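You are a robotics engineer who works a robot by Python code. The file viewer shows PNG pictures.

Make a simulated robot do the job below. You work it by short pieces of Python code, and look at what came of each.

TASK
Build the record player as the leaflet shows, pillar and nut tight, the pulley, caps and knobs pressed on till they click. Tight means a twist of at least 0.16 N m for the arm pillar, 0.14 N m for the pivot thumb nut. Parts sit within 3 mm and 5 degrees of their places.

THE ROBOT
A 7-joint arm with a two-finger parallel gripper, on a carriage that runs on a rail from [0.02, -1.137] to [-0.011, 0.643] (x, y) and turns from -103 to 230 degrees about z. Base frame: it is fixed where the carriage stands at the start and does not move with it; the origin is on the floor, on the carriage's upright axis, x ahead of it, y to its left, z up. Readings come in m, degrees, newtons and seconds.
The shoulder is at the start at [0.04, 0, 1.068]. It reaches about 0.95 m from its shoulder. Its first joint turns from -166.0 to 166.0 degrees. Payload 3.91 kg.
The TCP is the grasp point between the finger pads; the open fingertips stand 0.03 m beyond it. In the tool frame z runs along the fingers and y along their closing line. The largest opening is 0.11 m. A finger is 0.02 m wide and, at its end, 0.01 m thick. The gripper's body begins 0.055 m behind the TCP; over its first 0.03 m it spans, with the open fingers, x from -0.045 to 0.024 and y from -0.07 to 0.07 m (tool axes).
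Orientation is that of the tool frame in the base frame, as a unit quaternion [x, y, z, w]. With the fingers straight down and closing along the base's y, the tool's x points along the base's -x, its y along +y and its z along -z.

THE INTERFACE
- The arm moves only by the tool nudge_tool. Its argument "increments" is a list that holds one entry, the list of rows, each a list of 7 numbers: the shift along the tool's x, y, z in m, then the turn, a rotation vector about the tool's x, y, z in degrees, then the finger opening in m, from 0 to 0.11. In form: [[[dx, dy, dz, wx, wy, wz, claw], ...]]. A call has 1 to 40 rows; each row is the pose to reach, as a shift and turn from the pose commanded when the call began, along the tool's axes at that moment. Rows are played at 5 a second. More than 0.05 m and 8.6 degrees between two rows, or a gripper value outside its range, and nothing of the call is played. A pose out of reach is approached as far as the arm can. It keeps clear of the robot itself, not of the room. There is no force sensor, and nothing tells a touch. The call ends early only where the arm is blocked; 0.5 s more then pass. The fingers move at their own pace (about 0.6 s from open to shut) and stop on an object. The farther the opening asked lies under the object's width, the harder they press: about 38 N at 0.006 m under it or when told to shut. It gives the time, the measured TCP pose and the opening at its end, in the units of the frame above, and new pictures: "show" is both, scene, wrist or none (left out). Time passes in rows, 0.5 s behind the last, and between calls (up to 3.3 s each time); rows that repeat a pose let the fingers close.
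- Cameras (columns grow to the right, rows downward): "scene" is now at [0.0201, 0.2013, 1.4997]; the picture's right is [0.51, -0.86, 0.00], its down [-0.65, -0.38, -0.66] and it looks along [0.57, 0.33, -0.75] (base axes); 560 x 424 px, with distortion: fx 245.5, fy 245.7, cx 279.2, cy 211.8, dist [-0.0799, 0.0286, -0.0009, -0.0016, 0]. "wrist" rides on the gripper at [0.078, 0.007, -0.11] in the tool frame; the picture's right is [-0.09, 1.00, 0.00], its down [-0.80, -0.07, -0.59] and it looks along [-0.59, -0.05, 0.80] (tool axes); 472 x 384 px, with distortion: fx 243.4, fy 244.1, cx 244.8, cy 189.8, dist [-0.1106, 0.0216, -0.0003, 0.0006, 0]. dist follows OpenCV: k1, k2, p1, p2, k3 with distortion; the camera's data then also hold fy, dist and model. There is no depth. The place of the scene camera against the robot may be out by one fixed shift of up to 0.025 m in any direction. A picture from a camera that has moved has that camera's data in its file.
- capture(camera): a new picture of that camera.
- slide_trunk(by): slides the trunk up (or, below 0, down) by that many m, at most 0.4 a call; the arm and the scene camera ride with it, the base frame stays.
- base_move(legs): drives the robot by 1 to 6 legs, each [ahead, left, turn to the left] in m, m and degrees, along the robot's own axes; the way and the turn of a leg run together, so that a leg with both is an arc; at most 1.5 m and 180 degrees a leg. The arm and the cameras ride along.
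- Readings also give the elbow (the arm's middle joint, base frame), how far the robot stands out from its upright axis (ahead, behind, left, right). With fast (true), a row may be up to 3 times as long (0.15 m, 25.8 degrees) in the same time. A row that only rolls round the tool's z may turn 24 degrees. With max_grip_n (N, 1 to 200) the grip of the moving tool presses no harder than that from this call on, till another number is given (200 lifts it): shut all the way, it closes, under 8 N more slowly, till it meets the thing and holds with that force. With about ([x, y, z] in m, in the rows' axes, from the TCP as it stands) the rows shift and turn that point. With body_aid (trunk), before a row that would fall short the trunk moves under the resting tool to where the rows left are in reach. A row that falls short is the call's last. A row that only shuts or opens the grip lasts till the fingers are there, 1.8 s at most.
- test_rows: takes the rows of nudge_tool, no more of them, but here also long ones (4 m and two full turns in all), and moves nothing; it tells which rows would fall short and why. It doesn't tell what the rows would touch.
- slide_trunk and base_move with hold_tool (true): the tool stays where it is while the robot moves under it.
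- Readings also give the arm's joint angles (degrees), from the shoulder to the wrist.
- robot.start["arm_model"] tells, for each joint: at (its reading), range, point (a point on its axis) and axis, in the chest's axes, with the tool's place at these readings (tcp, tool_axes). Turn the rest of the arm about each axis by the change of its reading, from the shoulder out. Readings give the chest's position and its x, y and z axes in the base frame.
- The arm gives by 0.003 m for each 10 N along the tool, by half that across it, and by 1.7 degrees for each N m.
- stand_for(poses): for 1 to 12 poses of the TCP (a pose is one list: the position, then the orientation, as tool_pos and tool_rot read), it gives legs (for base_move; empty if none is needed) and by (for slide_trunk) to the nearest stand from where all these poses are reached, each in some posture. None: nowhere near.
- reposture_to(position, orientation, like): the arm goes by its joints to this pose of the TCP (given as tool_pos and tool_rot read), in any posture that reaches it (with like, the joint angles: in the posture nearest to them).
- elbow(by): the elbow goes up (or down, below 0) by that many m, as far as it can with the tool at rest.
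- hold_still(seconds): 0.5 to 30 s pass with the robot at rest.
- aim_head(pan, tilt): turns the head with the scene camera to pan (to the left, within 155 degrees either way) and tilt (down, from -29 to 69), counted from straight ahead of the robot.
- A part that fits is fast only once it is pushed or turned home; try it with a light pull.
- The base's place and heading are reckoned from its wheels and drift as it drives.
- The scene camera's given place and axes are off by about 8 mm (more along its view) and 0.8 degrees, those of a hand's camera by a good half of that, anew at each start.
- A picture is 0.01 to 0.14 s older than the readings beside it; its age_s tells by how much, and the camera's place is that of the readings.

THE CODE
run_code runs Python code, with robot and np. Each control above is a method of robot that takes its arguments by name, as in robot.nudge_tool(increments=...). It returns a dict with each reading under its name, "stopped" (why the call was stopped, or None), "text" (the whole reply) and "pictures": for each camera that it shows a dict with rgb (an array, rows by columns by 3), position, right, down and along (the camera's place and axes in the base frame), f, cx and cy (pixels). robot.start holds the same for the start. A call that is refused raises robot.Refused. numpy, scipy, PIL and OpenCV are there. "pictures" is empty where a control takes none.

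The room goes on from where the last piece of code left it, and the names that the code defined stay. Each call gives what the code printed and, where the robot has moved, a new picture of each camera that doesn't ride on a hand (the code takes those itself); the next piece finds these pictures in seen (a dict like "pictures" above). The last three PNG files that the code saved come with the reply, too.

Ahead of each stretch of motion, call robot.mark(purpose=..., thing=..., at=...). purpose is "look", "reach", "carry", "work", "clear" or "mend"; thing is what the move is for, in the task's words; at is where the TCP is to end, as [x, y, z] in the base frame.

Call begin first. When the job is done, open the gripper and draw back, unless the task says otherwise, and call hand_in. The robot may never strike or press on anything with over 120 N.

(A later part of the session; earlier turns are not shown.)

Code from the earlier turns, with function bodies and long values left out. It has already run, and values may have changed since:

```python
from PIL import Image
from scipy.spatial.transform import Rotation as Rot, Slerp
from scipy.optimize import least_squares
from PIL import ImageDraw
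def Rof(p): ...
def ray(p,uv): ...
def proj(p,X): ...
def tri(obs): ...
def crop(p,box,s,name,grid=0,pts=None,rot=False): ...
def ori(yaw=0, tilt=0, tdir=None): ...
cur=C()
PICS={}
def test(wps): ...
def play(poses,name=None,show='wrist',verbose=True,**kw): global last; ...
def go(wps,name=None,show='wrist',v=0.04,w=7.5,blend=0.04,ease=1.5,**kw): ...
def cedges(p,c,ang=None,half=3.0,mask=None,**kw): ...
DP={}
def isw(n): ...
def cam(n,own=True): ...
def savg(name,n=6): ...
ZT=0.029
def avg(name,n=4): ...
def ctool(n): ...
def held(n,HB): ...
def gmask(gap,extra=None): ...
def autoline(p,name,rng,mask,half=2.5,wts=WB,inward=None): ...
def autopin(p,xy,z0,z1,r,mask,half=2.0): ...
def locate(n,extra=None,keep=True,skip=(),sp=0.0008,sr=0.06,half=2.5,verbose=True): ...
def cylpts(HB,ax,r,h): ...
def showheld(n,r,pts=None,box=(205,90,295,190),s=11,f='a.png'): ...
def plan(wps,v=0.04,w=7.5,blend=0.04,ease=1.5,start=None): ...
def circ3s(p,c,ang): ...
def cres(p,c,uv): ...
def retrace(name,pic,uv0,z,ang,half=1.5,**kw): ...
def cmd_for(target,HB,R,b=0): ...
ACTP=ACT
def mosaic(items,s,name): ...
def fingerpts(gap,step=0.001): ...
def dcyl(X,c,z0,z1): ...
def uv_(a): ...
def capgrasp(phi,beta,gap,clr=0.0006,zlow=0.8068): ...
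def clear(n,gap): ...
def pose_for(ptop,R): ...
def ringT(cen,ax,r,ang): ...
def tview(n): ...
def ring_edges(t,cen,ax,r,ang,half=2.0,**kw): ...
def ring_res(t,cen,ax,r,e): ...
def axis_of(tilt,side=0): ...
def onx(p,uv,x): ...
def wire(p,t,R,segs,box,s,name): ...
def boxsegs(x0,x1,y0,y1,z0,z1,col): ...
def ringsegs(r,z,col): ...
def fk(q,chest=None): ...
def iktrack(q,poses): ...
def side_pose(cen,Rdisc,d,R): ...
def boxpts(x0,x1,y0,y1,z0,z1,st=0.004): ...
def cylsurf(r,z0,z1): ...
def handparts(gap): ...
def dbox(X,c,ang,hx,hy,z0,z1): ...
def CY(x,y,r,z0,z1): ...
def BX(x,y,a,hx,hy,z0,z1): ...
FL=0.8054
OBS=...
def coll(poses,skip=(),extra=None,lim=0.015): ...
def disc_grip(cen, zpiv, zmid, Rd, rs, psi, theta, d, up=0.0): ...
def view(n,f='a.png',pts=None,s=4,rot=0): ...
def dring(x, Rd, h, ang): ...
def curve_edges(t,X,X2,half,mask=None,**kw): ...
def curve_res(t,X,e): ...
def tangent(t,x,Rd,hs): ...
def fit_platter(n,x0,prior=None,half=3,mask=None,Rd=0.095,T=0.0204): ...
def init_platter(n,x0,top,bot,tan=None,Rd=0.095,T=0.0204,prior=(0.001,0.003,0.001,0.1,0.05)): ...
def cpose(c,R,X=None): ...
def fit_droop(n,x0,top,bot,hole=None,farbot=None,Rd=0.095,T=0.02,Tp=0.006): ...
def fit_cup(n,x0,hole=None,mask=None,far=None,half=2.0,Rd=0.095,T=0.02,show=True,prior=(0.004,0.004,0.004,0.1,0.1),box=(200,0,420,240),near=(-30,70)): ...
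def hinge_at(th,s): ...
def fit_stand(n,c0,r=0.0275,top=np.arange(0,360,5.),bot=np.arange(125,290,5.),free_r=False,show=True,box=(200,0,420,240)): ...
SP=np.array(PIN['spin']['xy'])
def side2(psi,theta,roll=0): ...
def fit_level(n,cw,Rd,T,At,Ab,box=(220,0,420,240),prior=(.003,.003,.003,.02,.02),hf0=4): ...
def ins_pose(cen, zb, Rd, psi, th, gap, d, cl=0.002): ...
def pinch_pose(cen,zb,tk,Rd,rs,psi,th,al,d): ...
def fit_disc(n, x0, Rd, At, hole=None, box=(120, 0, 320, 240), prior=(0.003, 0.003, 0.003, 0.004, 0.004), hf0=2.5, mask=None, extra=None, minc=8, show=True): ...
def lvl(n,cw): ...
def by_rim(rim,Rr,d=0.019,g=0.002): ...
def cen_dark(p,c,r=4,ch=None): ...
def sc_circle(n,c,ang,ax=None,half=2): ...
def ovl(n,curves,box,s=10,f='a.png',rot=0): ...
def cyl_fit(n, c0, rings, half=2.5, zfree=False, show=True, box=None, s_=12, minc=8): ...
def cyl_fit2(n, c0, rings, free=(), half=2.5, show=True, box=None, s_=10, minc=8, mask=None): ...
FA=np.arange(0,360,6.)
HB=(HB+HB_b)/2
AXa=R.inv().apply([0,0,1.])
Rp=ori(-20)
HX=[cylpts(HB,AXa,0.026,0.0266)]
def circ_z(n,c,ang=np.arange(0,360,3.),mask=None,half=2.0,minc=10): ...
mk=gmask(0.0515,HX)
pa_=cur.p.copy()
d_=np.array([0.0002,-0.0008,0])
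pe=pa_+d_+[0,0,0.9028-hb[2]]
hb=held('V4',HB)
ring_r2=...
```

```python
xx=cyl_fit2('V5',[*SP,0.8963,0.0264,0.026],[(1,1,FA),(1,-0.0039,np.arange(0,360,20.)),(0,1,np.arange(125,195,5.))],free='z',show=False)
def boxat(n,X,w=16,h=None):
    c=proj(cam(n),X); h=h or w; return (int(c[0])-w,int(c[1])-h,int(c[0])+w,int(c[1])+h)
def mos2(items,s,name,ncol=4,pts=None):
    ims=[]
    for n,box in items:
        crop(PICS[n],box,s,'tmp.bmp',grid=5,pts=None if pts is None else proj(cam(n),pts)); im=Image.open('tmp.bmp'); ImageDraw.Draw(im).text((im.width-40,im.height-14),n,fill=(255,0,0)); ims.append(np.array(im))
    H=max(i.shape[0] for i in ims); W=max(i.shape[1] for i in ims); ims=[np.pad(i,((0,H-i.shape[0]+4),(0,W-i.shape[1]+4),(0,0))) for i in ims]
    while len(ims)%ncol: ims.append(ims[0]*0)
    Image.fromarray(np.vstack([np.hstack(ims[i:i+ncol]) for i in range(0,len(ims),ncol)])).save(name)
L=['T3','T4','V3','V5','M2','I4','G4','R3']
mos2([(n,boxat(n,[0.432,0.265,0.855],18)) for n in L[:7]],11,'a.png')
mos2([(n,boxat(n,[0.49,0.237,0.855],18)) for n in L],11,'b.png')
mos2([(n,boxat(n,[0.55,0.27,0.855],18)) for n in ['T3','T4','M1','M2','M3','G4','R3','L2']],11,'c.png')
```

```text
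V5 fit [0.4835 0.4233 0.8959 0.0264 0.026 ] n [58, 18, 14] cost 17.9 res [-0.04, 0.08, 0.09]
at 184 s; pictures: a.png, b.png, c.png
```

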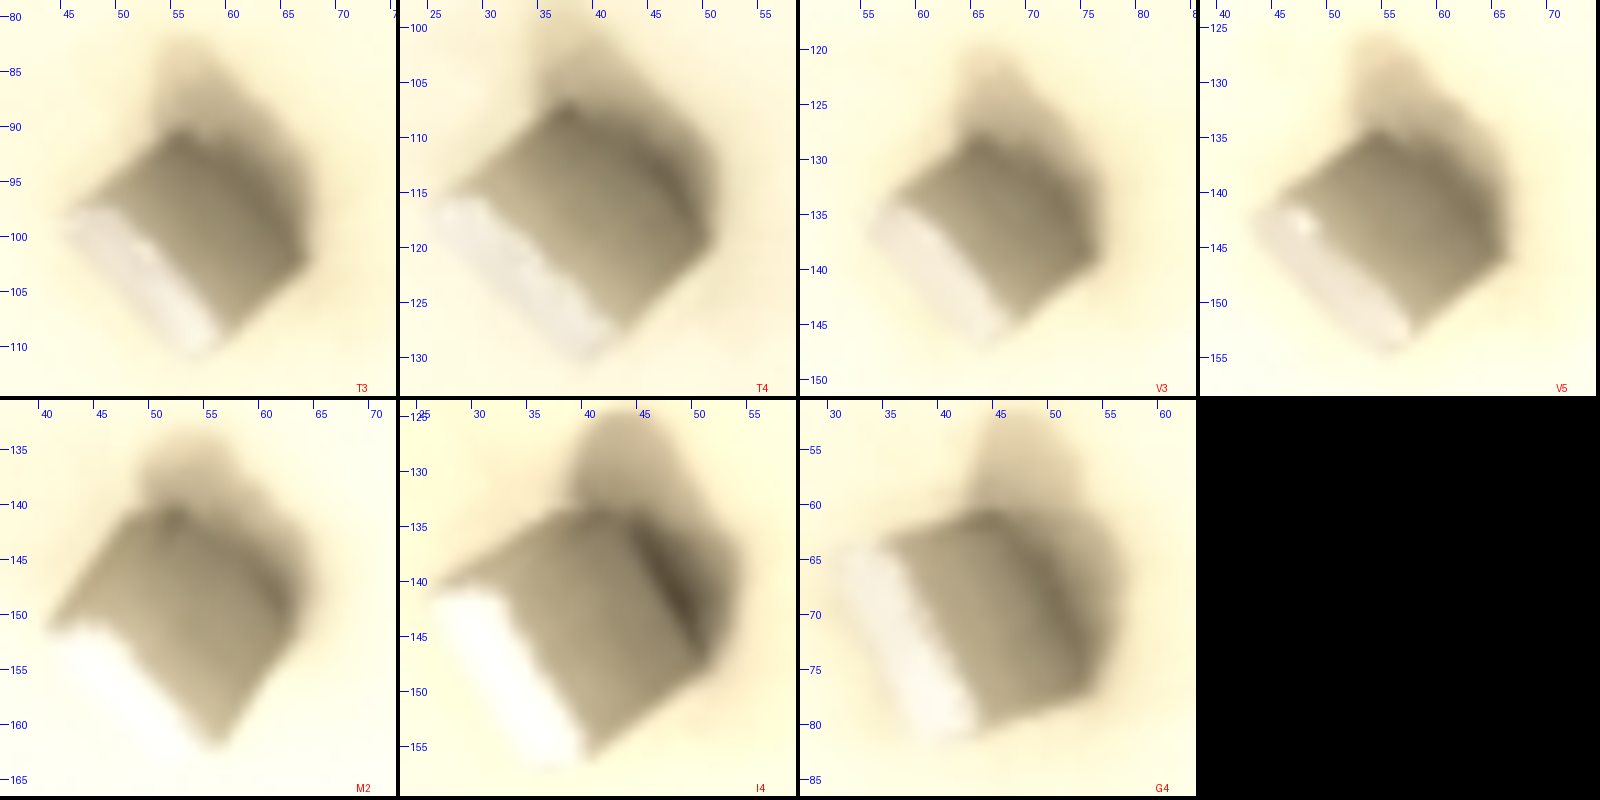

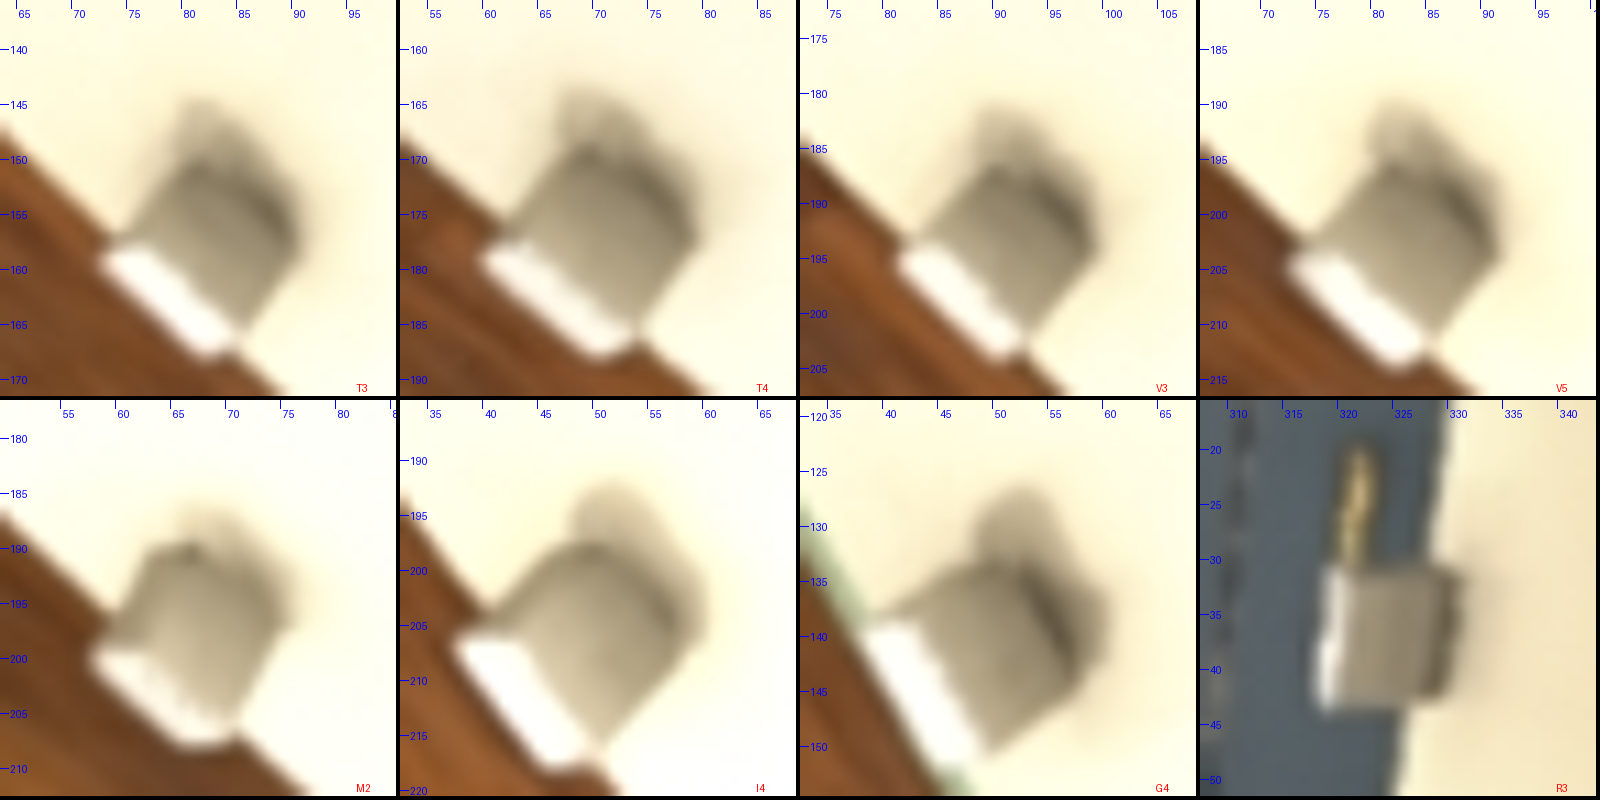

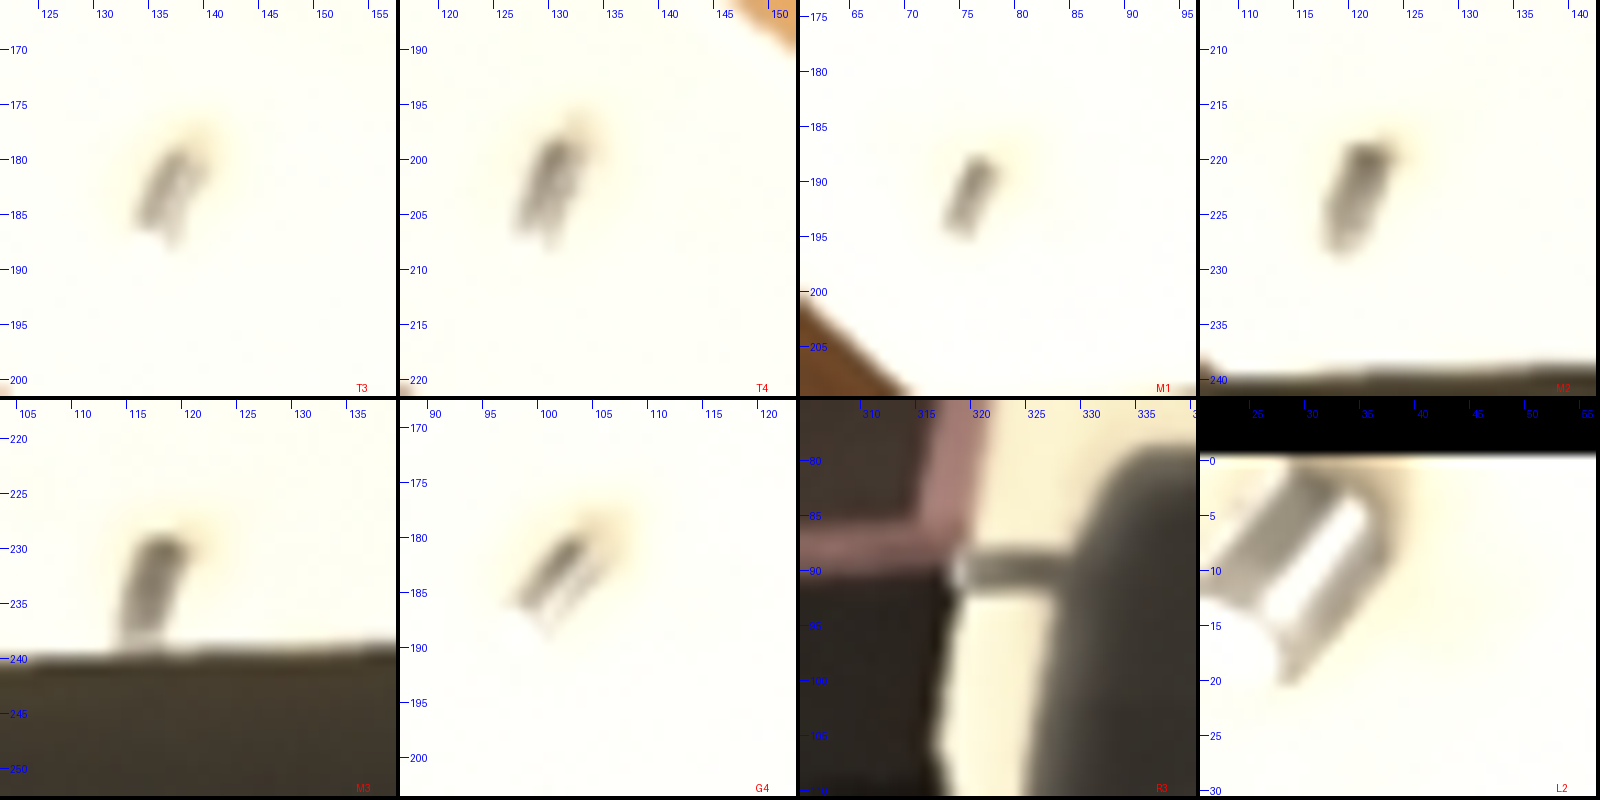

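```python
ZP=0.8491
def Rz(a): return Rot.from_euler('z',a,degrees=True)
def seg_edges(p,a,b,half,n=None,minc=6,mask=None,t0=0.15,t1=0.85):
    L_=np.linalg.norm(proj(p,a)-proj(p,b)); n=n or max(3,int(L_/1.5)); t=np.linspace(t0,t1,n)[:,None]
    X=a+(b-a)*t; return curve_edges(p,X,X+(b-a)*1e-3,half,mask,minc=minc)
def seg_res(p,a,b,e):
    d=ray(p,e); o=np.array(p['position']); nn=np.cross(a-o,b-o); nn/=np.linalg.norm(nn); return d@nn/np.linalg.norm(d,axis=1)*243.7
def fit_model(segs,x0,prior,pics,half=2.0,camf=cam,minc=6,its=3,masks=None,sig=0.3):
    # segs(x,n) -> list of (a,b) for picture n
    x=np.array(x0,float); x0=x.copy(); P_={n:camf(n) for n in pics}
    for it in range(its):
        E={n:[seg_edges(P_[n],a,b,half if it==0 else 1.3,minc=minc,mask=(masks or {}).get(n)) for a,b in segs(x,n)] for n in pics}
        def f(x):
            o=[(x-x0)/prior]
            for n in pics:
                for (a,b),e in zip(segs(x,n),E[n]):
                    if len(e): o.append(seg_res(P_[n],a,b,e)/sig/np.sqrt(max(len(e)/3,1)))
            return np.concatenate(o)
        s=least_squares(f,x,x_scale=np.minimum(prior,np.where(np.array(prior)>0.1,1,1e-3)),loss='soft_l1'); x=s.x
    sd=np.sqrt(np.diag(np.linalg.inv(s.jac.T@s.jac))); print('fit',np.round(x,5),'\n sd',np.round(sd,5),'cost',round(s.cost,1))
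    print({n:[(round(float(seg_res(P_[n],a,b,e).mean()),1) if len(e) else None) for (a,b),e in zip(segs(x,n),E[n])] for n in pics})
    return x,E
def boxc(x,z0=ZP):
    cx,cy,yw,L_,W_,H_=x[:6]; return lambda i,j,k:np.array([cx,cy,z0])+Rz(yw).apply([i*L_/2,j*W_/2,k*H_])
def tabsegs(x,n):
    c=boxc(x); return [(c(-1,1,1),c(1,1,1)),(c(1,1,0),c(1,1,1)),(c(-1,-1,1),c(-1,1,1)),(c(-1,-1,0),c(-1,-1,1)),(c(-1,-1,1),c(1,-1,1))]
# start values from hand-read corners
def corner_init(obs):
    def f(x):
        c=boxc(np.r_[x[:2],1.75,x[2:]]); return np.concatenate([proj(cam(n),c(*k))-np.array(uv) for n,k,uv in obs])
    s=least_squares(f,[0.45,0.25,0.016,0.005,0.012],x_scale=1e-3); print(s.x,np.round(s.fun,1)); return np.r_[s.x[:2],1.75,s.x[2:]]
xr0=corner_init([('M2',(-1,-1,1),(40.6,151.6)),('M2',(1,1,1),(56.4,162.4)),('M2',(1,1,0),(63.7,152.3)),('M2',(-1,1,1),(45.8,151)),('I4',(-1,-1,1),(26.5,141)),('I4',(1,1,1),(40.6,156.4)),('I4',(1,1,0),(52,147.6)),('I4',(-1,1,1),(32.5,141)),('T4',(1,1,0),(51.5,119.5)),('T4',(1,1,1),(42.4,128))])
xc0=corner_init([('M2',(-1,-1,1),(57.6,199.8)),('M2',(1,1,1),(70.8,207)),('M2',(1,1,0),(75.6,197.7)),('I4',(-1,-1,1),(37.4,206.6)),('I4',(1,1,1),(50,216.5)),('I4',(-1,1,1),(43.3,206)),('T4',(1,1,0),(79.8,177.6)),('T4',(1,1,1),(74,185.7)),('R3',(1,1,1),(320.2,43.8)),('R3',(-1,1,1),(321,31.3))])
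pr=np.array([.003,.003,0.5,.003,.002,.002])
xrest,E1=fit_model(tabsegs,xr0,pr,['T3','T4','V3','V5','M2','M3','I4','G4'],half=1.5)
xcue,E2=fit_model(tabsegs,xc0,pr,['T3','T4','V3','V5','M2','M3','I4','G4','R3'],half=1.5)
def wire(x,z0=ZP):
    c=boxc(x,z0); return np.array([c(i,j,k) for i in(-1,1) for j in(-1,1) for k in(0,1)])
mos2([(n,boxat(n,[0.432,0.265,0.855],18)) for n in ['T4','V5','M2','I4']],11,'a.png',pts=wire(xrest))
mos2([(n,boxat(n,[0.49,0.237,0.855],18)) for n in ['T4','M2','I4','R3']],11,'b.png',pts=wire(xcue))
```

```text
[0.4329 0.2618 0.0125 0.005  0.0133] [ 0.3  0.3 -0.  -0.  -0.2 -1.1  0.2  0.2 -0.1  0.4  0.3 -1.  -0.4 -0.3 -0.8 -0.5  0.6  0.5  0.8  0.8]
[0.4939 0.2317 0.0127 0.0059 0.0125] [-0.1 -0.1 -0.3 -0.5 -0.3 -0.9  0.1 -0.1  0.6 -0.  -0.5 -0.1  0.4  0.2  0.7  0.9 -0.5 -1.   0.1  0.7]
fit [0.4326 0.2619 0.9167 0.0132 0.0058 0.0135] 
 sd [0.0001 0.0002 0.8559 0.0001 0.0001 0.0002] cost 58.2
{'T3': [-0.3, -0.4, -0.3, -0.2, 0.2], 'T4': [-0.3, 0.8, -0.5, 0.7, 0.2], 'V3': [-0.2, -0.3, 0.3, 0.0, 0.2], 'V5': [-0.3, -0.2, -0.1, 0.1, -0.1], 'M2': [0.1, 0.2, 0.1, -0.2, -0.4], 'M3': [-0.0, 0.3, -0.2, -0.2, -0.1], 'I4': [0.1, -0.0, 0.6, -0.2, 0.1], 'G4': [0.3, -0.1, -0.0, 0.1, -0.1]}
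fit [0.4935 0.2325 1.4278 0.0127 0.0063 0.0136] 
 sd [0.0001 0.0002 0.5944 0.0001 0.0002 0.0002] cost 85.6
{'T3': [-0.1, -0.3, -0.0, -0.2, 0.1], 'T4': [-0.2, 0.7, -1.0, 0.4, -0.0], 'V3': [0.1, -0.2, -0.1, -0.1, 0.0], 'V5': [-0.2, -0.1, -0.4, -0.1, 0.1], 'M2': [-0.1, 0.2, -0.7, -0.2, 0.0], 'M3': [-0.3, 0.2, -0.1, -0.2, 0.0], 'I4': [-0.2, 0.1, -0.5, -0.2, 0.0], 'G4': [0.4, 0.0, 0.0, -0.1, 0.4], 'R3': [1.0, -0.4, 1.1, -0.7, 0.2]}
at 184 s; pictures: a.png, b.png
```

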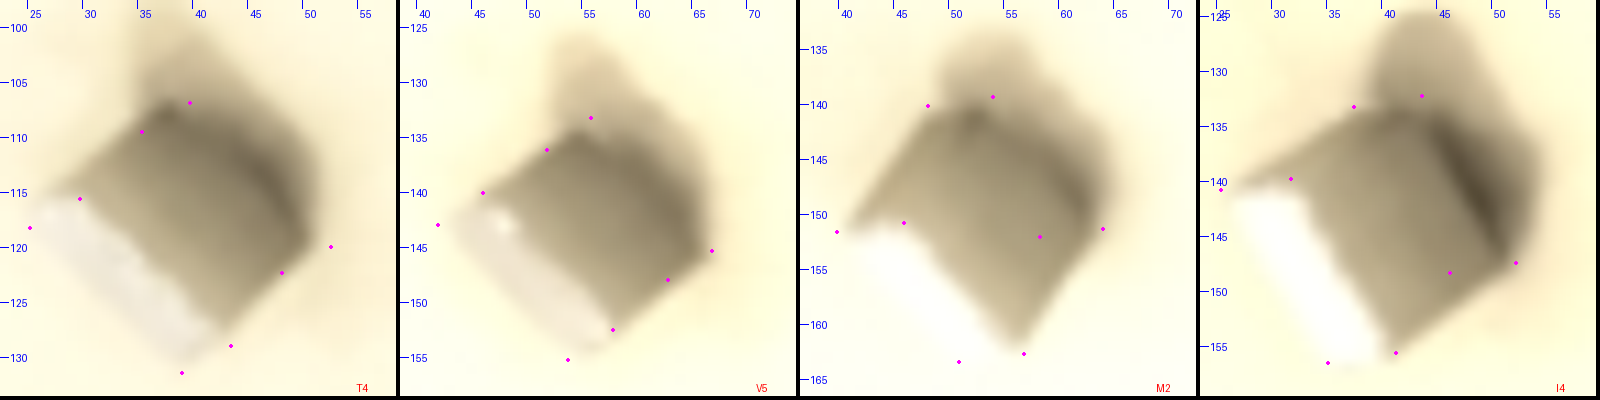

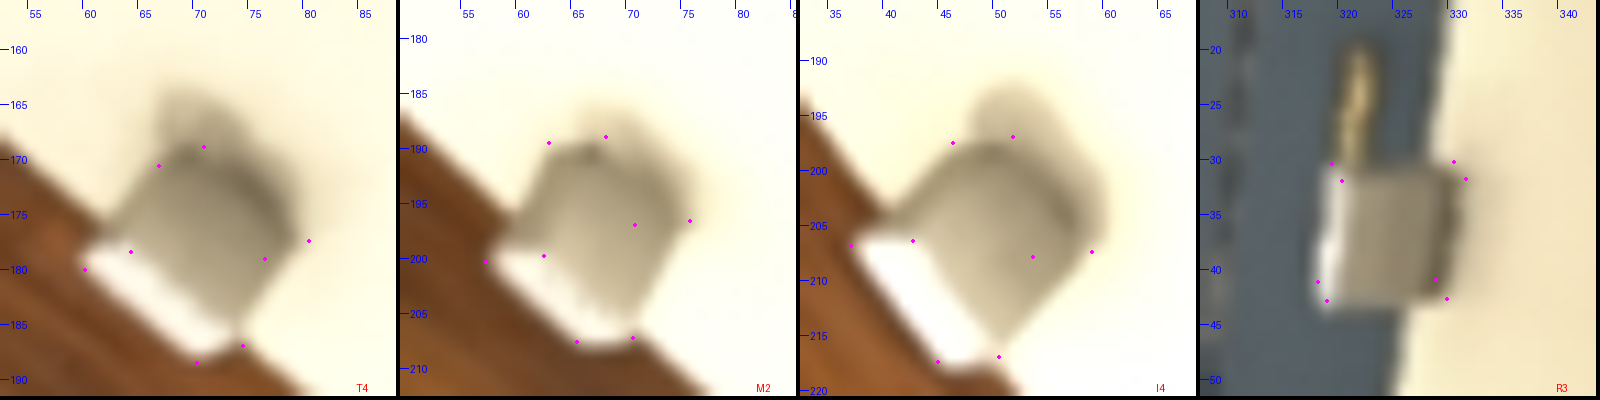

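```python
CU=np.array([0.4595,0.749,0.828]); vis_=[]
for n in PICS:
    if not isw(n): continue
    p=cam(n); c=(CU-p['position'])@Rof(p); uv=proj(p,CU)
    if c[2]>0.03 and abs(c[0]/c[2])<1.1 and abs(c[1]/c[2])<0.9 and 10<uv[0]<462 and 5<uv[1]<235: vis_.append((n,round(c[2],3),uv.round().tolist(),n in DP))
print(vis_)
sel=[v[0] for v in sorted(vis_,key=lambda v:v[1])[:8]]
mos2([(n,boxat(n,CU,48)) for n in sel],4,'a.png')
savg('sV5',8); crop(PICS['sV5'],(352,255,388,285),25,'b.png',grid=5)
```

```text
[('W1', np.float64(0.309), [291.0, 80.0], True), ('M1', np.float64(0.247), [456.0, 95.0], True), ('B2', np.float64(0.104), [81.0, 31.0], True), ('B3', np.float64(0.084), [47.0, 33.0], True), ('G1', np.float64(0.191), [168.0, 151.0], True), ('G2', np.float64(0.144), [146.0, 197.0], True), ('G3', np.float64(0.144), [144.0, 196.0], True)]
at 184 s; pictures: a.png, b.png
```

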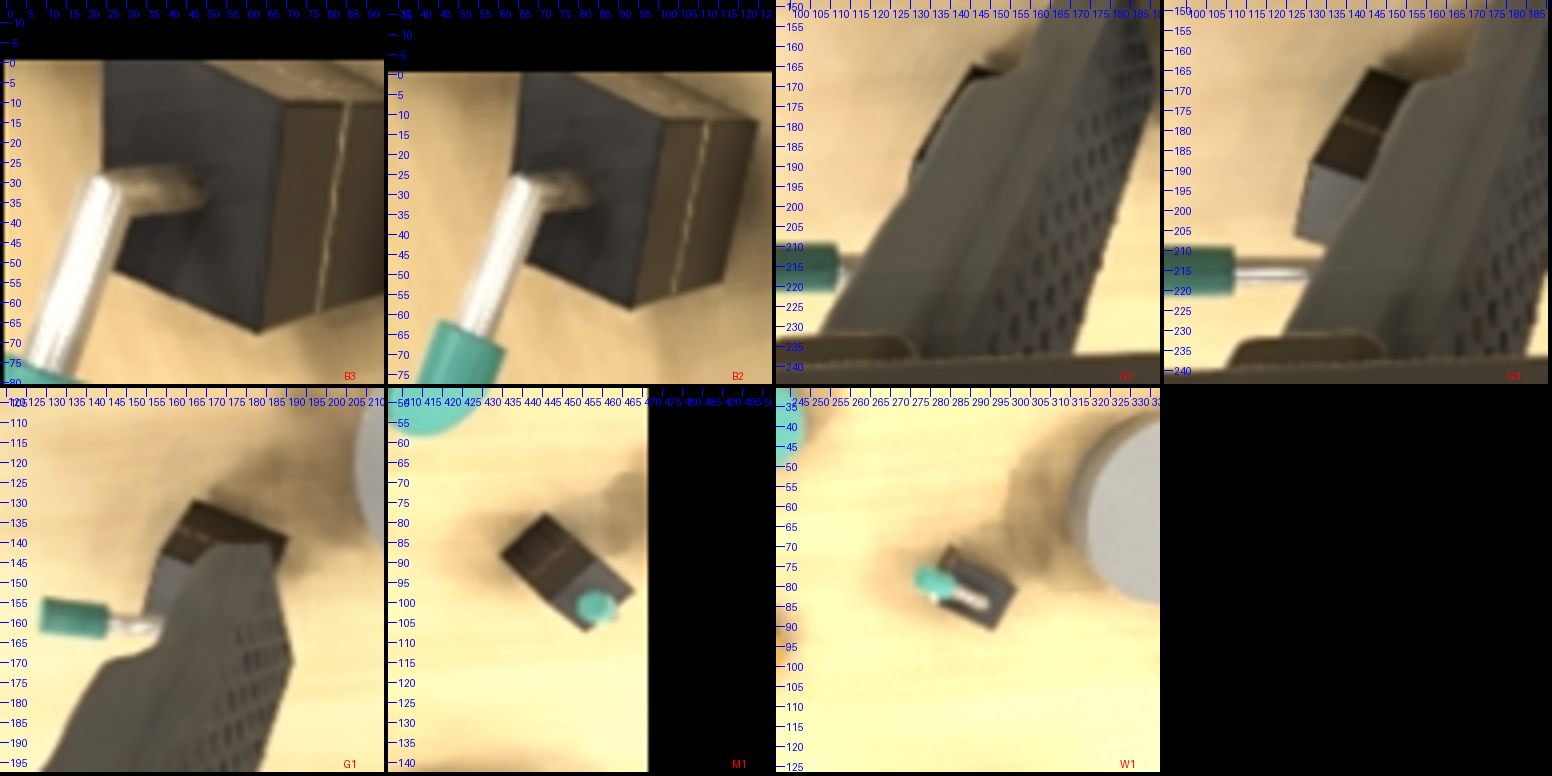

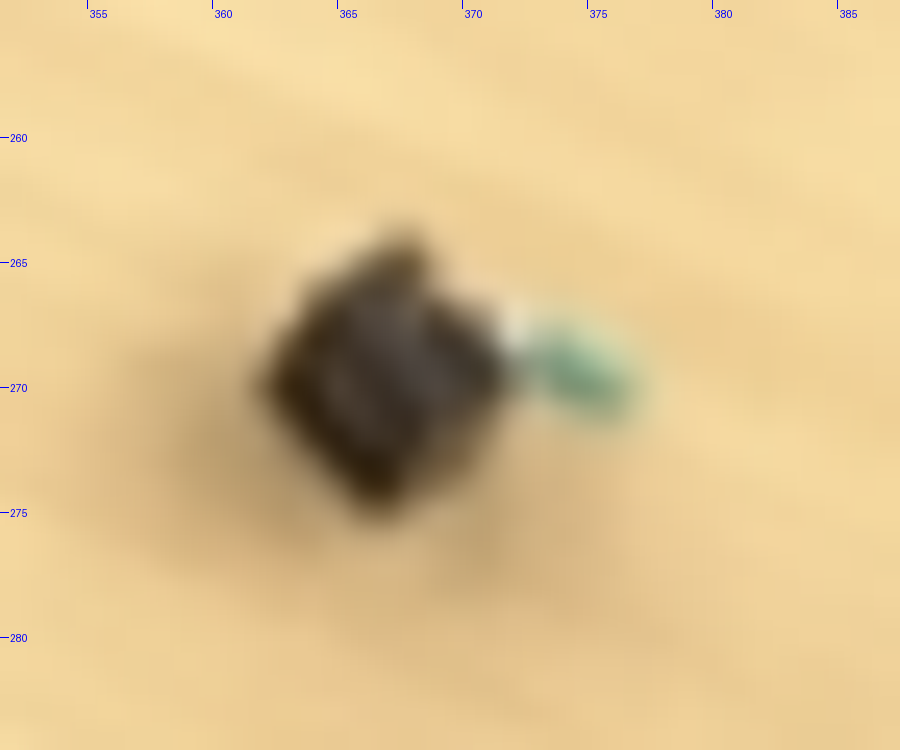

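```python
obs=[('B2',(101.5,12.3)),('B2',(93.3,60)),('B2',(67,48.3)),('B2',(125,12.8)),('B2',(116.3,52.8)),('B3',(68.8,9.5)),('B3',(63.3,68)),('B3',(26.8,52)),('G3',(147,164.5)),('G3',(132.3,187.8)),('G3',(128,206)),('G1',(168.5,130.3)),('G1',(191.8,139.8)),('G1',(159.5,143.5))]
x=np.array([0.462,0.750,60,0.021,0.015,0.027])
for it in range(3):
    W_=wire(x,FL); ks=[np.linalg.norm(proj(cam(n),W_)-np.array(uv),axis=1).argmin() for n,uv in obs]
    s=least_squares(lambda x:np.concatenate([proj(cam(n),wire(x,FL)[k])-np.array(uv) for (n,uv),k in zip(obs,ks)]),x,x_scale=[1e-3,1e-3,1,1e-3,1e-3,1e-3],loss='soft_l1'); x=s.x
print(x,ks,np.round(s.fun,1)); xcb=x
print('lever root',tri([(cam('B2'),(83,30)),(cam('B3'),(48,33))]),'bend',tri([(cam('B2'),(66.5,29.5)),(cam('B3'),(25,32)),(cam('W1'),(295,84))]),'tip',tri([(cam('G1'),(130,157)),(cam('W1'),(280,77.5)),(cam('M1'),(459.5,101))]))
mos2([(n,boxat(n,CU,48)) for n in ['B2','G3','G1','M1','W1','B3']],5,'a.png',ncol=3,pts=wire(xcb,FL))
```

```text
[ 0.4622  0.7495 59.755   0.0213  0.0143  0.026 ] [np.int64(5), np.int64(1), np.int64(3), np.int64(4), np.int64(0), np.int64(5), np.int64(1), np.int64(3), np.int64(2), np.int64(3), np.int64(1), np.int64(2), np.int64(6), np.int64(3)] [ 0.2 -0.6 -0.  -1.4 -2.6 -2.8  0.8 -0.6  0.4 -1.3  0.4  0.7 -0.3 -0.6  0.9 -0.3 -3.5  0.3 -3.8  0.4 -3.2 -0.5 -2.  -0.4 -1.8 -0.3 -2.  -0.2]
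lever root (array([0.463 , 0.7491, 0.8323]), [array([0. , 0.1]), array([-0. , -0.1])]) bend (array([0.4618, 0.7508, 0.8423]), [array([-0.6, -2.2]), array([-2.3, -2.3]), array([-1.3,  0.2])]) tip (array([0.4496, 0.7315, 0.8541]), [array([0.8, 1. ]), array([-0.6, -0.3]), array([ 0.4, -0.3])])
at 184 s; pictures: a.png
```

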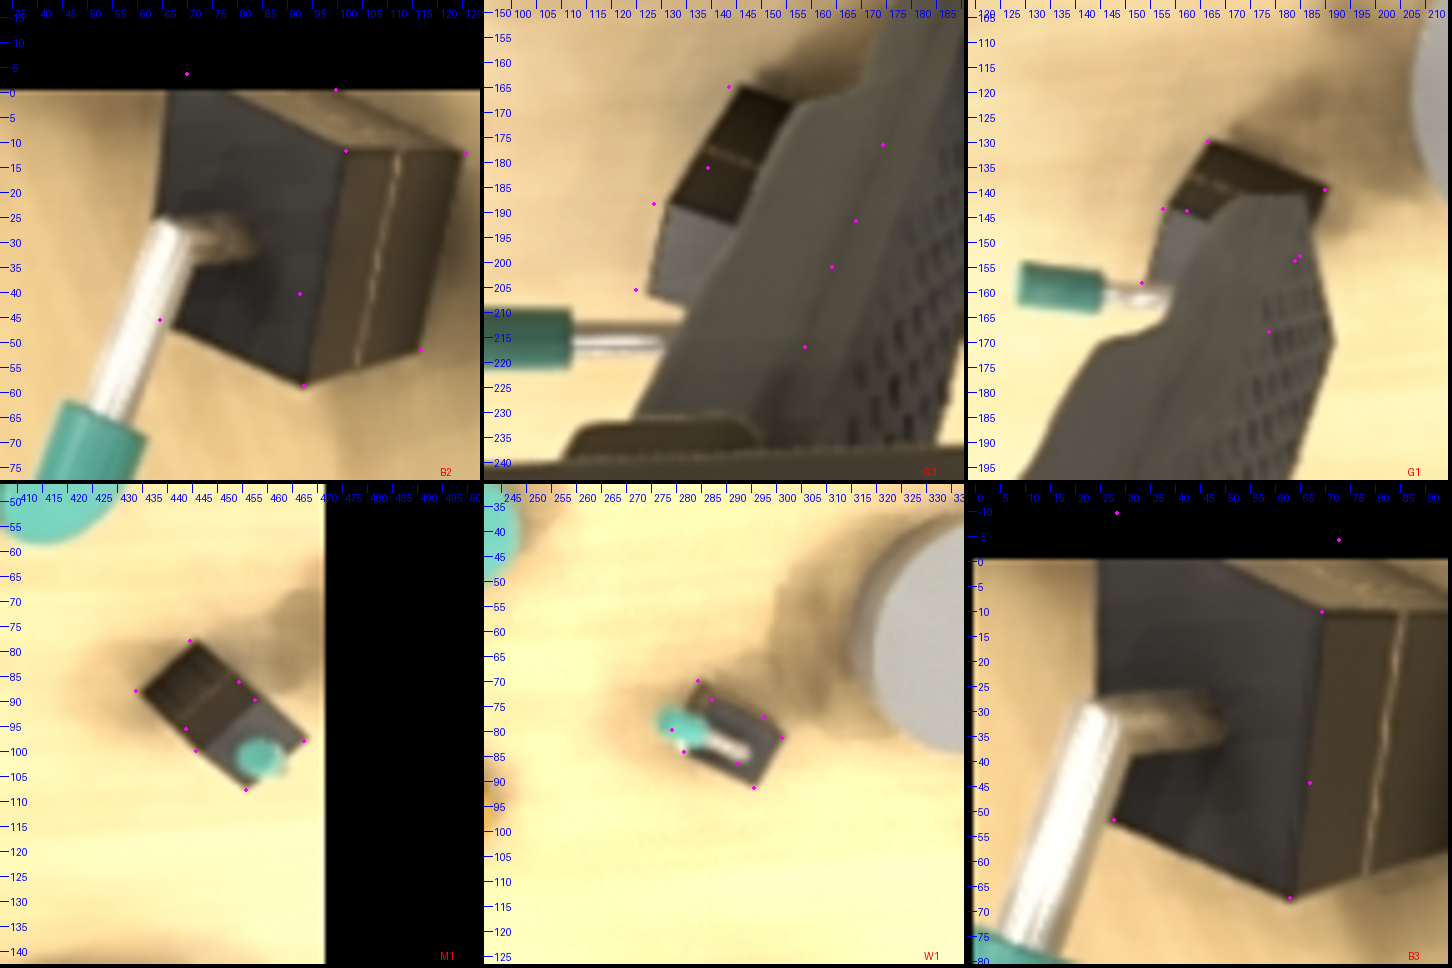

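```python
OBS['red']=CY(SP[0],SP[1],0.026,0.896,0.923)
Ra=ori(60); pc=np.array([0.4627,0.7499,0.848+ZT])
wps=[(cur.p+[0,0.001,0.035],Rp,0.066,0.025),((0.47,0.60,0.975),ori(22),0.034),(pc+[0,-0.005,0.05],Ra,0.034),(pc,Ra,0.034,0.018)]
ps=plan(wps,v=0.045,w=8.3,blend=0.025); print(len(ps),coll(ps[1:],skip=('table',),lim=0.015),[q[2] for q in ps[:6]]); test(wps); print(iktrack(last['joint angles'],ps)[-1].round(0))
robot.mark(purpose='reach',thing='cue-lever block',at=list(pc))
play(ps,'X1'); avg('X1'); view('X1','a.png',s=3); crop(PICS['X1'],(205,80,295,180),10,'b.png',grid=10,pts=proj(cam('X1'),wire(xcb,FL)))
```

```text
16 {'fing-lever': 9.7, 'fing-cue': 13.7} [0.066, 0.066, 0.034, 0.034, 0.034, 0.034]
every row is in reach
[-47.  38. -38. 117.  38.  38. -77.]
X1 t 187.4 pos [0.4635 0.7505 0.8764] err mm [ 0.8  0.6 -0.6] rot err [-0.31  0.08 -0.41] gap 0.0342 J [-46.5, 37.8, -37.2, 116.9, 37.0, 37.5, -75.4] chest z 1.0681
at 187 s; pictures: scene, a.png, b.png
```

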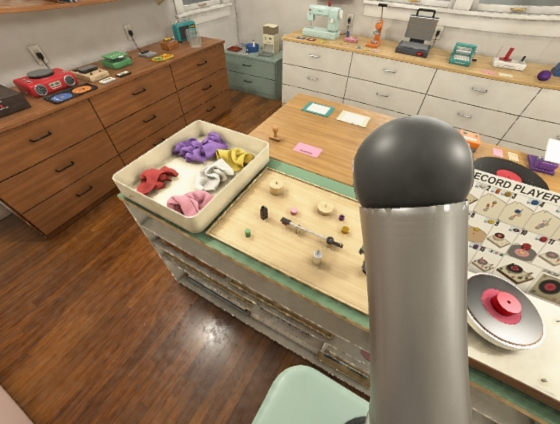

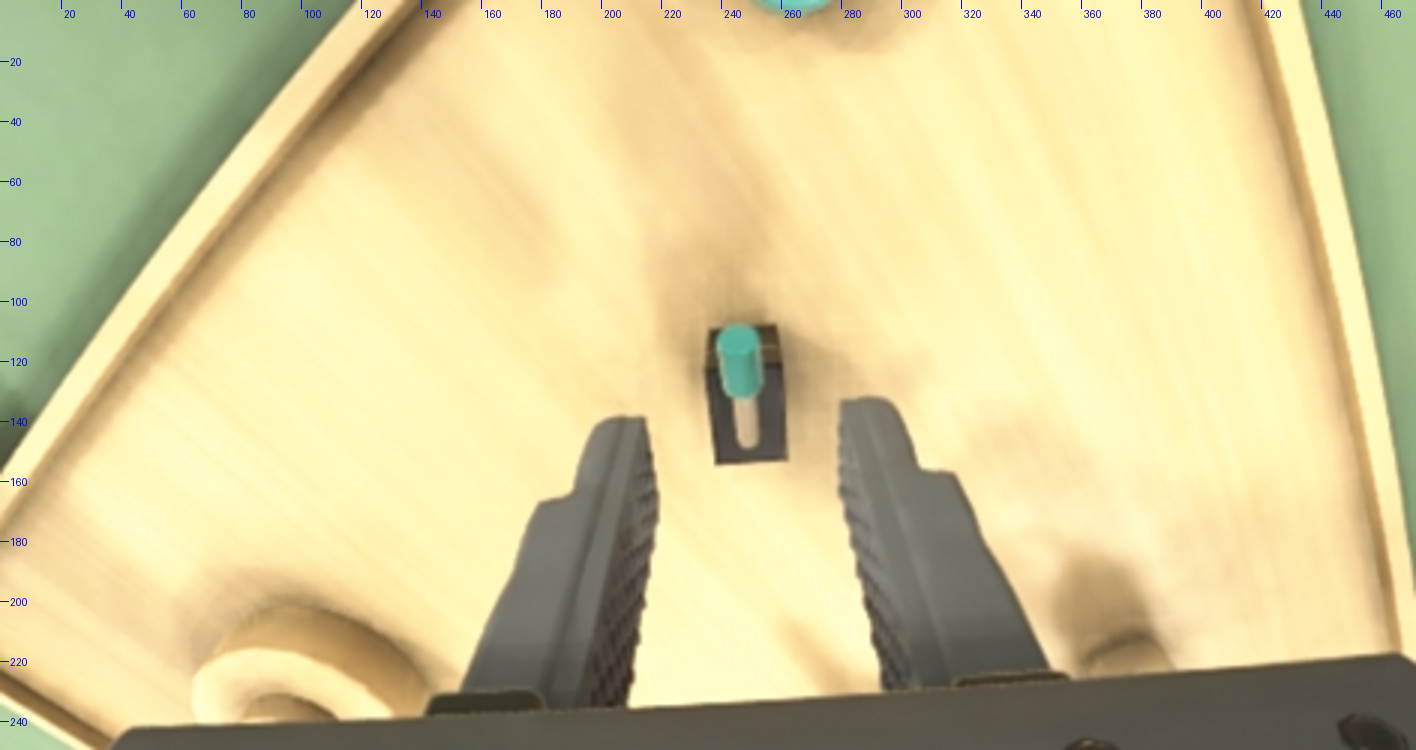

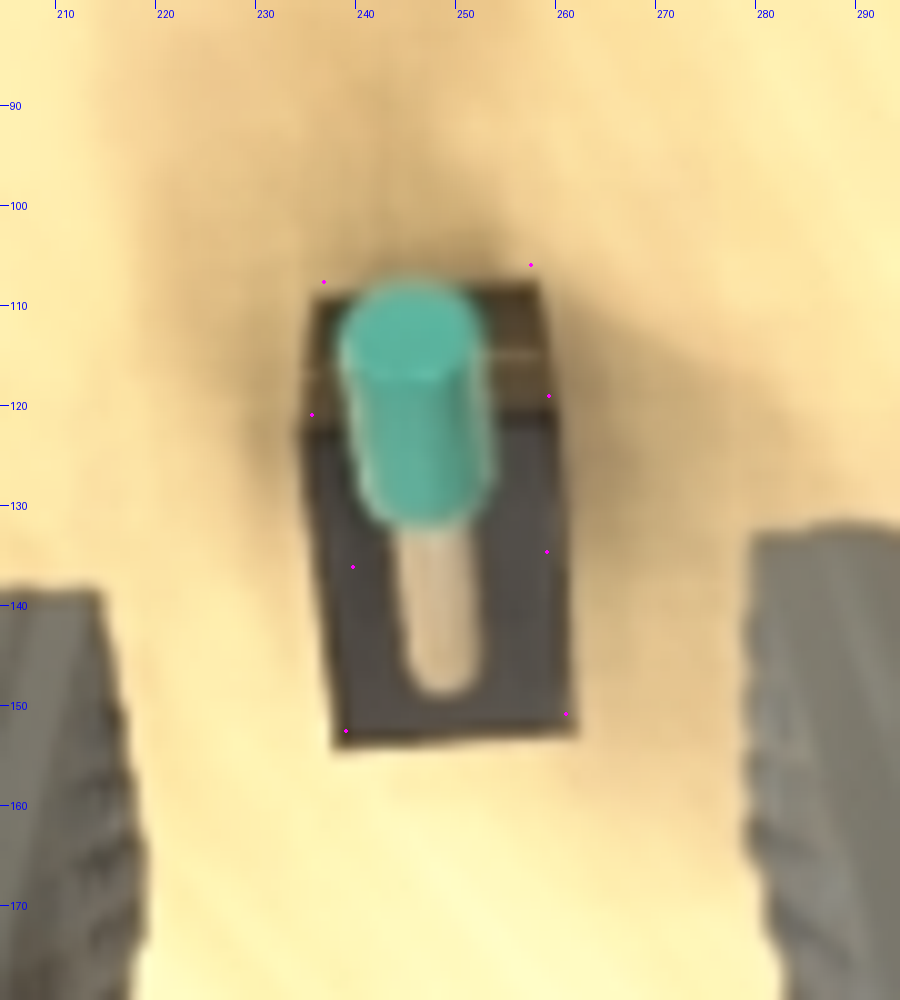

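```python
def cuesegs(x,n,z0=FL):
    c=boxc(x,z0); mix=lambda a,b,t0,t1:(a+(b-a)*t0,a+(b-a)*t1)
    return [(c(-1,-1,1),c(1,-1,1)),(c(-1,1,1),c(1,1,1)),(c(1,-1,1),c(1,1,1)),(c(-1,-1,0),c(-1,-1,1)),(c(-1,1,0),c(-1,1,1)),mix(c(-1,-1,0),c(-1,1,0),0.75,1),mix(c(-1,-1,1),c(-1,1,1),0.78,1)]
x1,E=fit_model(cuesegs,[0.4632,0.7508,60,0.0213,0.0155,0.026],np.array([.003,.003,3,.002,.002,.002]),['X1'],half=2.2)
tt,R=ctool('X1'); tipz=FL+0.009
pg=cur.p+(np.r_[x1[:2],tipz]-(tt+R.apply([0,0,ZT]))); Ra=ori(x1[2]+0.3); print(pg,x1[2])
assert abs(x1[2]-60)<4
robot.mark(purpose='reach',thing='cue-lever block',at=list(pg))
play(plan([(pg,Ra,0.034)],v=0.011)+[(pg,Ra,0.0)],'X2'); avg('X2')
crop(PICS['X2'],(205,100,295,200),10,'b.png',grid=10,pts=proj(cam('X2'),wire(x1,FL)))
```

```text
fit [ 0.4632  0.7508 59.8812  0.0223  0.0159  0.025 ] 
 sd [0.0001 0.0002 0.5394 0.0002 0.0001 0.0005] cost 2.1
{'X1': [0.1, -0.1, 0.0, -0.1, 0.1, 0.0, -0.0]}
[0.4622 0.7502 0.8437] 59.88116439272911
X2 t 189.3 pos [0.4599 0.7521 0.8438] err mm [-2.3  1.9  0.1] rot err [-0.31  0.08  0.08] gap 0.0151 J [-44.0, 41.5, -33.8, 117.1, 40.9, 33.8, -79.1] chest z 1.0685
at 189 s; pictures: scene, b.png
```

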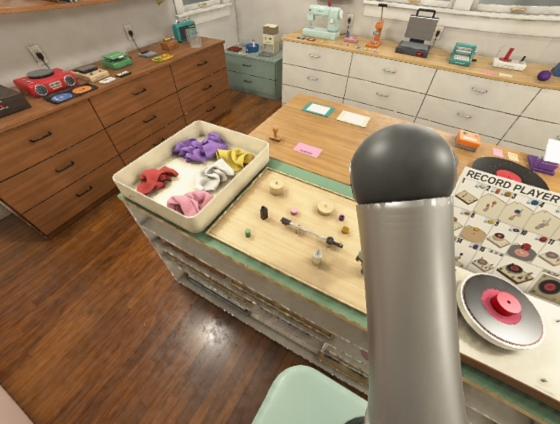

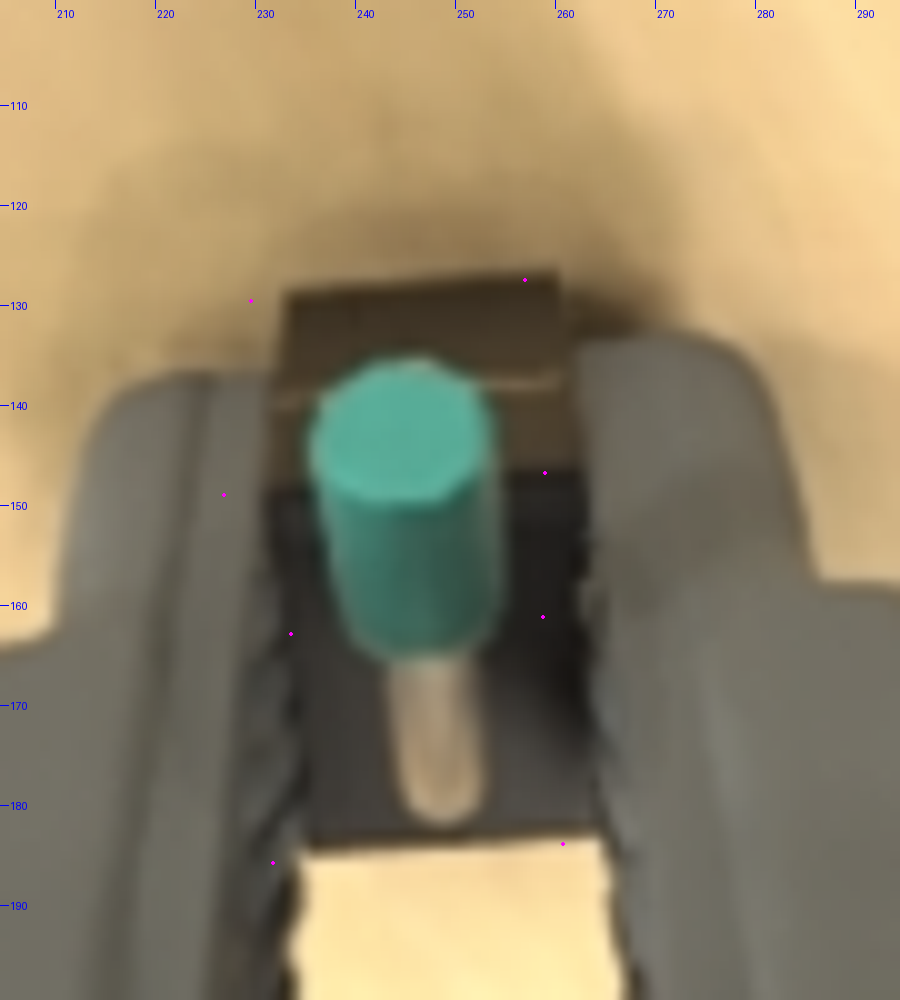

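```python
def cuesegs2(x,n):
    y=x[:6] if n=='X1' else np.r_[x[6:9],x[3:6]]
    c=boxc(y,FL+(x[9] if n=='X1' else x[10])); mix=lambda a,b,t0,t1:(a+(b-a)*t0,a+(b-a)*t1)
    if n=='X1': return cuesegs(y,n,FL+x[9])
    return [(c(1,-1,1),c(1,1,1)),(c(-1,-1,0),c(-1,-1,0.35)),(c(-1,1,0),c(-1,1,0.35)),(c(-1,-1,0),c(-1,1,0)),mix(c(-1,-1,1),c(-1,1,1),0.75,1)]
x2,E=fit_model(cuesegs2,np.r_[x1,x1[:2]+Rz(60).apply([-0.0003,0.0019,0])[:2],60,0,0],np.array([.003,.003,3,.002,.002,.002,.003,.003,3,.0006,.0006]),['X1','X2'],half=2.0)
tt,R=ctool('X2'); HB=R.inv().apply(np.r_[x2[6:8],FL+x2[10]]-tt); QB=R.inv()*Rz(x2[8]); print('HB',HB*1e3,'rel',np.degrees((QB*Rot.from_matrix(np.diag([-1,1,-1.])).inv()).as_rotvec()))
DIMC=x2[3:6]
TABC=np.array([0.4937,0.2323]); TABR=np.array([0.4327,0.2619]); ZTAB=0.8624
Rp=Rz(1.75)*QB.inv(); pS=cmd_for(np.r_[TABC,ZTAB+0.011],HB,Rp)
OBS['tabc']=CY(*TABC,0.007,0.84,ZTAB); OBS['tabr']=CY(*TABR,0.007,0.84,ZTAB); OBS['stud']=CY(0.553,0.267,0.003,0.84,0.864)
wps=[(cur.p+[0,-0.003,0.06],Ra,0.0,0.025),((0.47,0.60,0.995),ori(42),0.0),((0.49,0.30,0.99),Rp,0.0),(pS+[0,0.004,0.03],Rp,0.0,0.035),(pS,Rp,0.0,0.015)]
ps=plan(wps,v=0.046,w=8,blend=0.04); print(len(ps),coll(ps[1:],skip=('cue','lever','floor','table'),extra=cylpts(HB,[0,0,-1],0.014,0.026),lim=0.025)); test(wps); print(iktrack(last['joint angles'],ps)[-1].round(0))
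```

```text
fit [ 0.4631  0.7507 59.837   0.0223  0.0159  0.0253  0.4612  0.7513 59.4914 -0.      0.0001] 
 sd [0.0001 0.0002 0.5246 0.0002 0.0001 0.0003 0.0002 0.0002 1.038  0.0005 0.0005] cost 5.8
{'X1': [0.1, -0.1, -0.0, -0.1, 0.1, 0.1, -0.1], 'X2': [0.0, -0.0, -0.1, -0.1, 0.0]}
HB [-0.5728 -0.0864 37.5296] rel [-0.078  -0.3906  0.7588]
Traceback (most recent call last):
  File "code146", line 14, in <module>
    ps=plan(wps,v=0.046,w=8,blend=0.04); print(len(ps),coll(ps[1:],skip=('cue','lever','floor','table'),extra=cylpts(HB,[0,0,-1],0.014,0.026),lim=0.025)); test(wps); print(iktrack(last['joint angles'],ps)[-1].round(0))
                                                                                                              ~~~~~~^^^^^^^^^^^^^^^^^^^^^^^^^
  File "code29", line 76, in cylpts
    a=np.cross(ax,[0,1,0]); a/=np.linalg.norm(a); b=np.cross(ax,a); t=np.radians(np.arange(0,360,20))
                            ^^^^^^^^^^^^^^^^^^^^
numpy._core._exceptions._UFuncOutputCastingError: Cannot cast ufunc 'divide' output from dtype('float64') to dtype('int64') with casting rule 'same_kind'
at 189 s; pictures: none, as the robot has not moved
```

```python
QB=Rot.from_rotvec(np.radians([0,-0.3,0.1]))*Rot.from_matrix(np.diag([-1,1,-1.]))
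Rp=Rz(1.75)*QB.inv(); pS=cmd_for(np.r_[TABC,ZTAB+0.011],HB,Rp)
wps=[(cur.p+[0,-0.003,0.06],Ra,0.0,0.025),((0.47,0.60,0.995),ori(42),0.0),((0.49,0.30,0.99),Rp,0.0),(pS+[0,0.004,0.03],Rp,0.0,0.035),(pS,Rp,0.0,0.015)]
ps=plan(wps,v=0.046,w=8,blend=0.04); cl=coll(ps[1:],skip=('cue','lever','floor','table'),extra=cylpts(HB,np.array([0,0,-1.]),0.014,0.026),lim=0.025); print(len(ps),cl); test(wps); print(iktrack(last['joint angles'],ps)[-1].round(0))
assert min(cl.values())>8
robot.mark(purpose='carry',thing='cue-lever block',at=list(pS))
play(ps,'X3'); avg('X3'); view('X3','a.png',s=3)
```

```text
19 {'held-tabc': 13.0, 'fing-tabc': 19.5, 'held-plinth': 24.2}
every row is in reach
[ 11.  57. -50.  81.  46.  64. -71.]
X3 t 193.5 pos [0.494  0.2334 0.9119] err mm [0.7 1.  1. ] rot err [0.   0.04 0.1 ] gap 0.0151 J [10.6, 57.1, -50.3, 81.1, 45.8, 63.6, -70.9] chest z 1.069
at 193 s; pictures: scene, a.png
```

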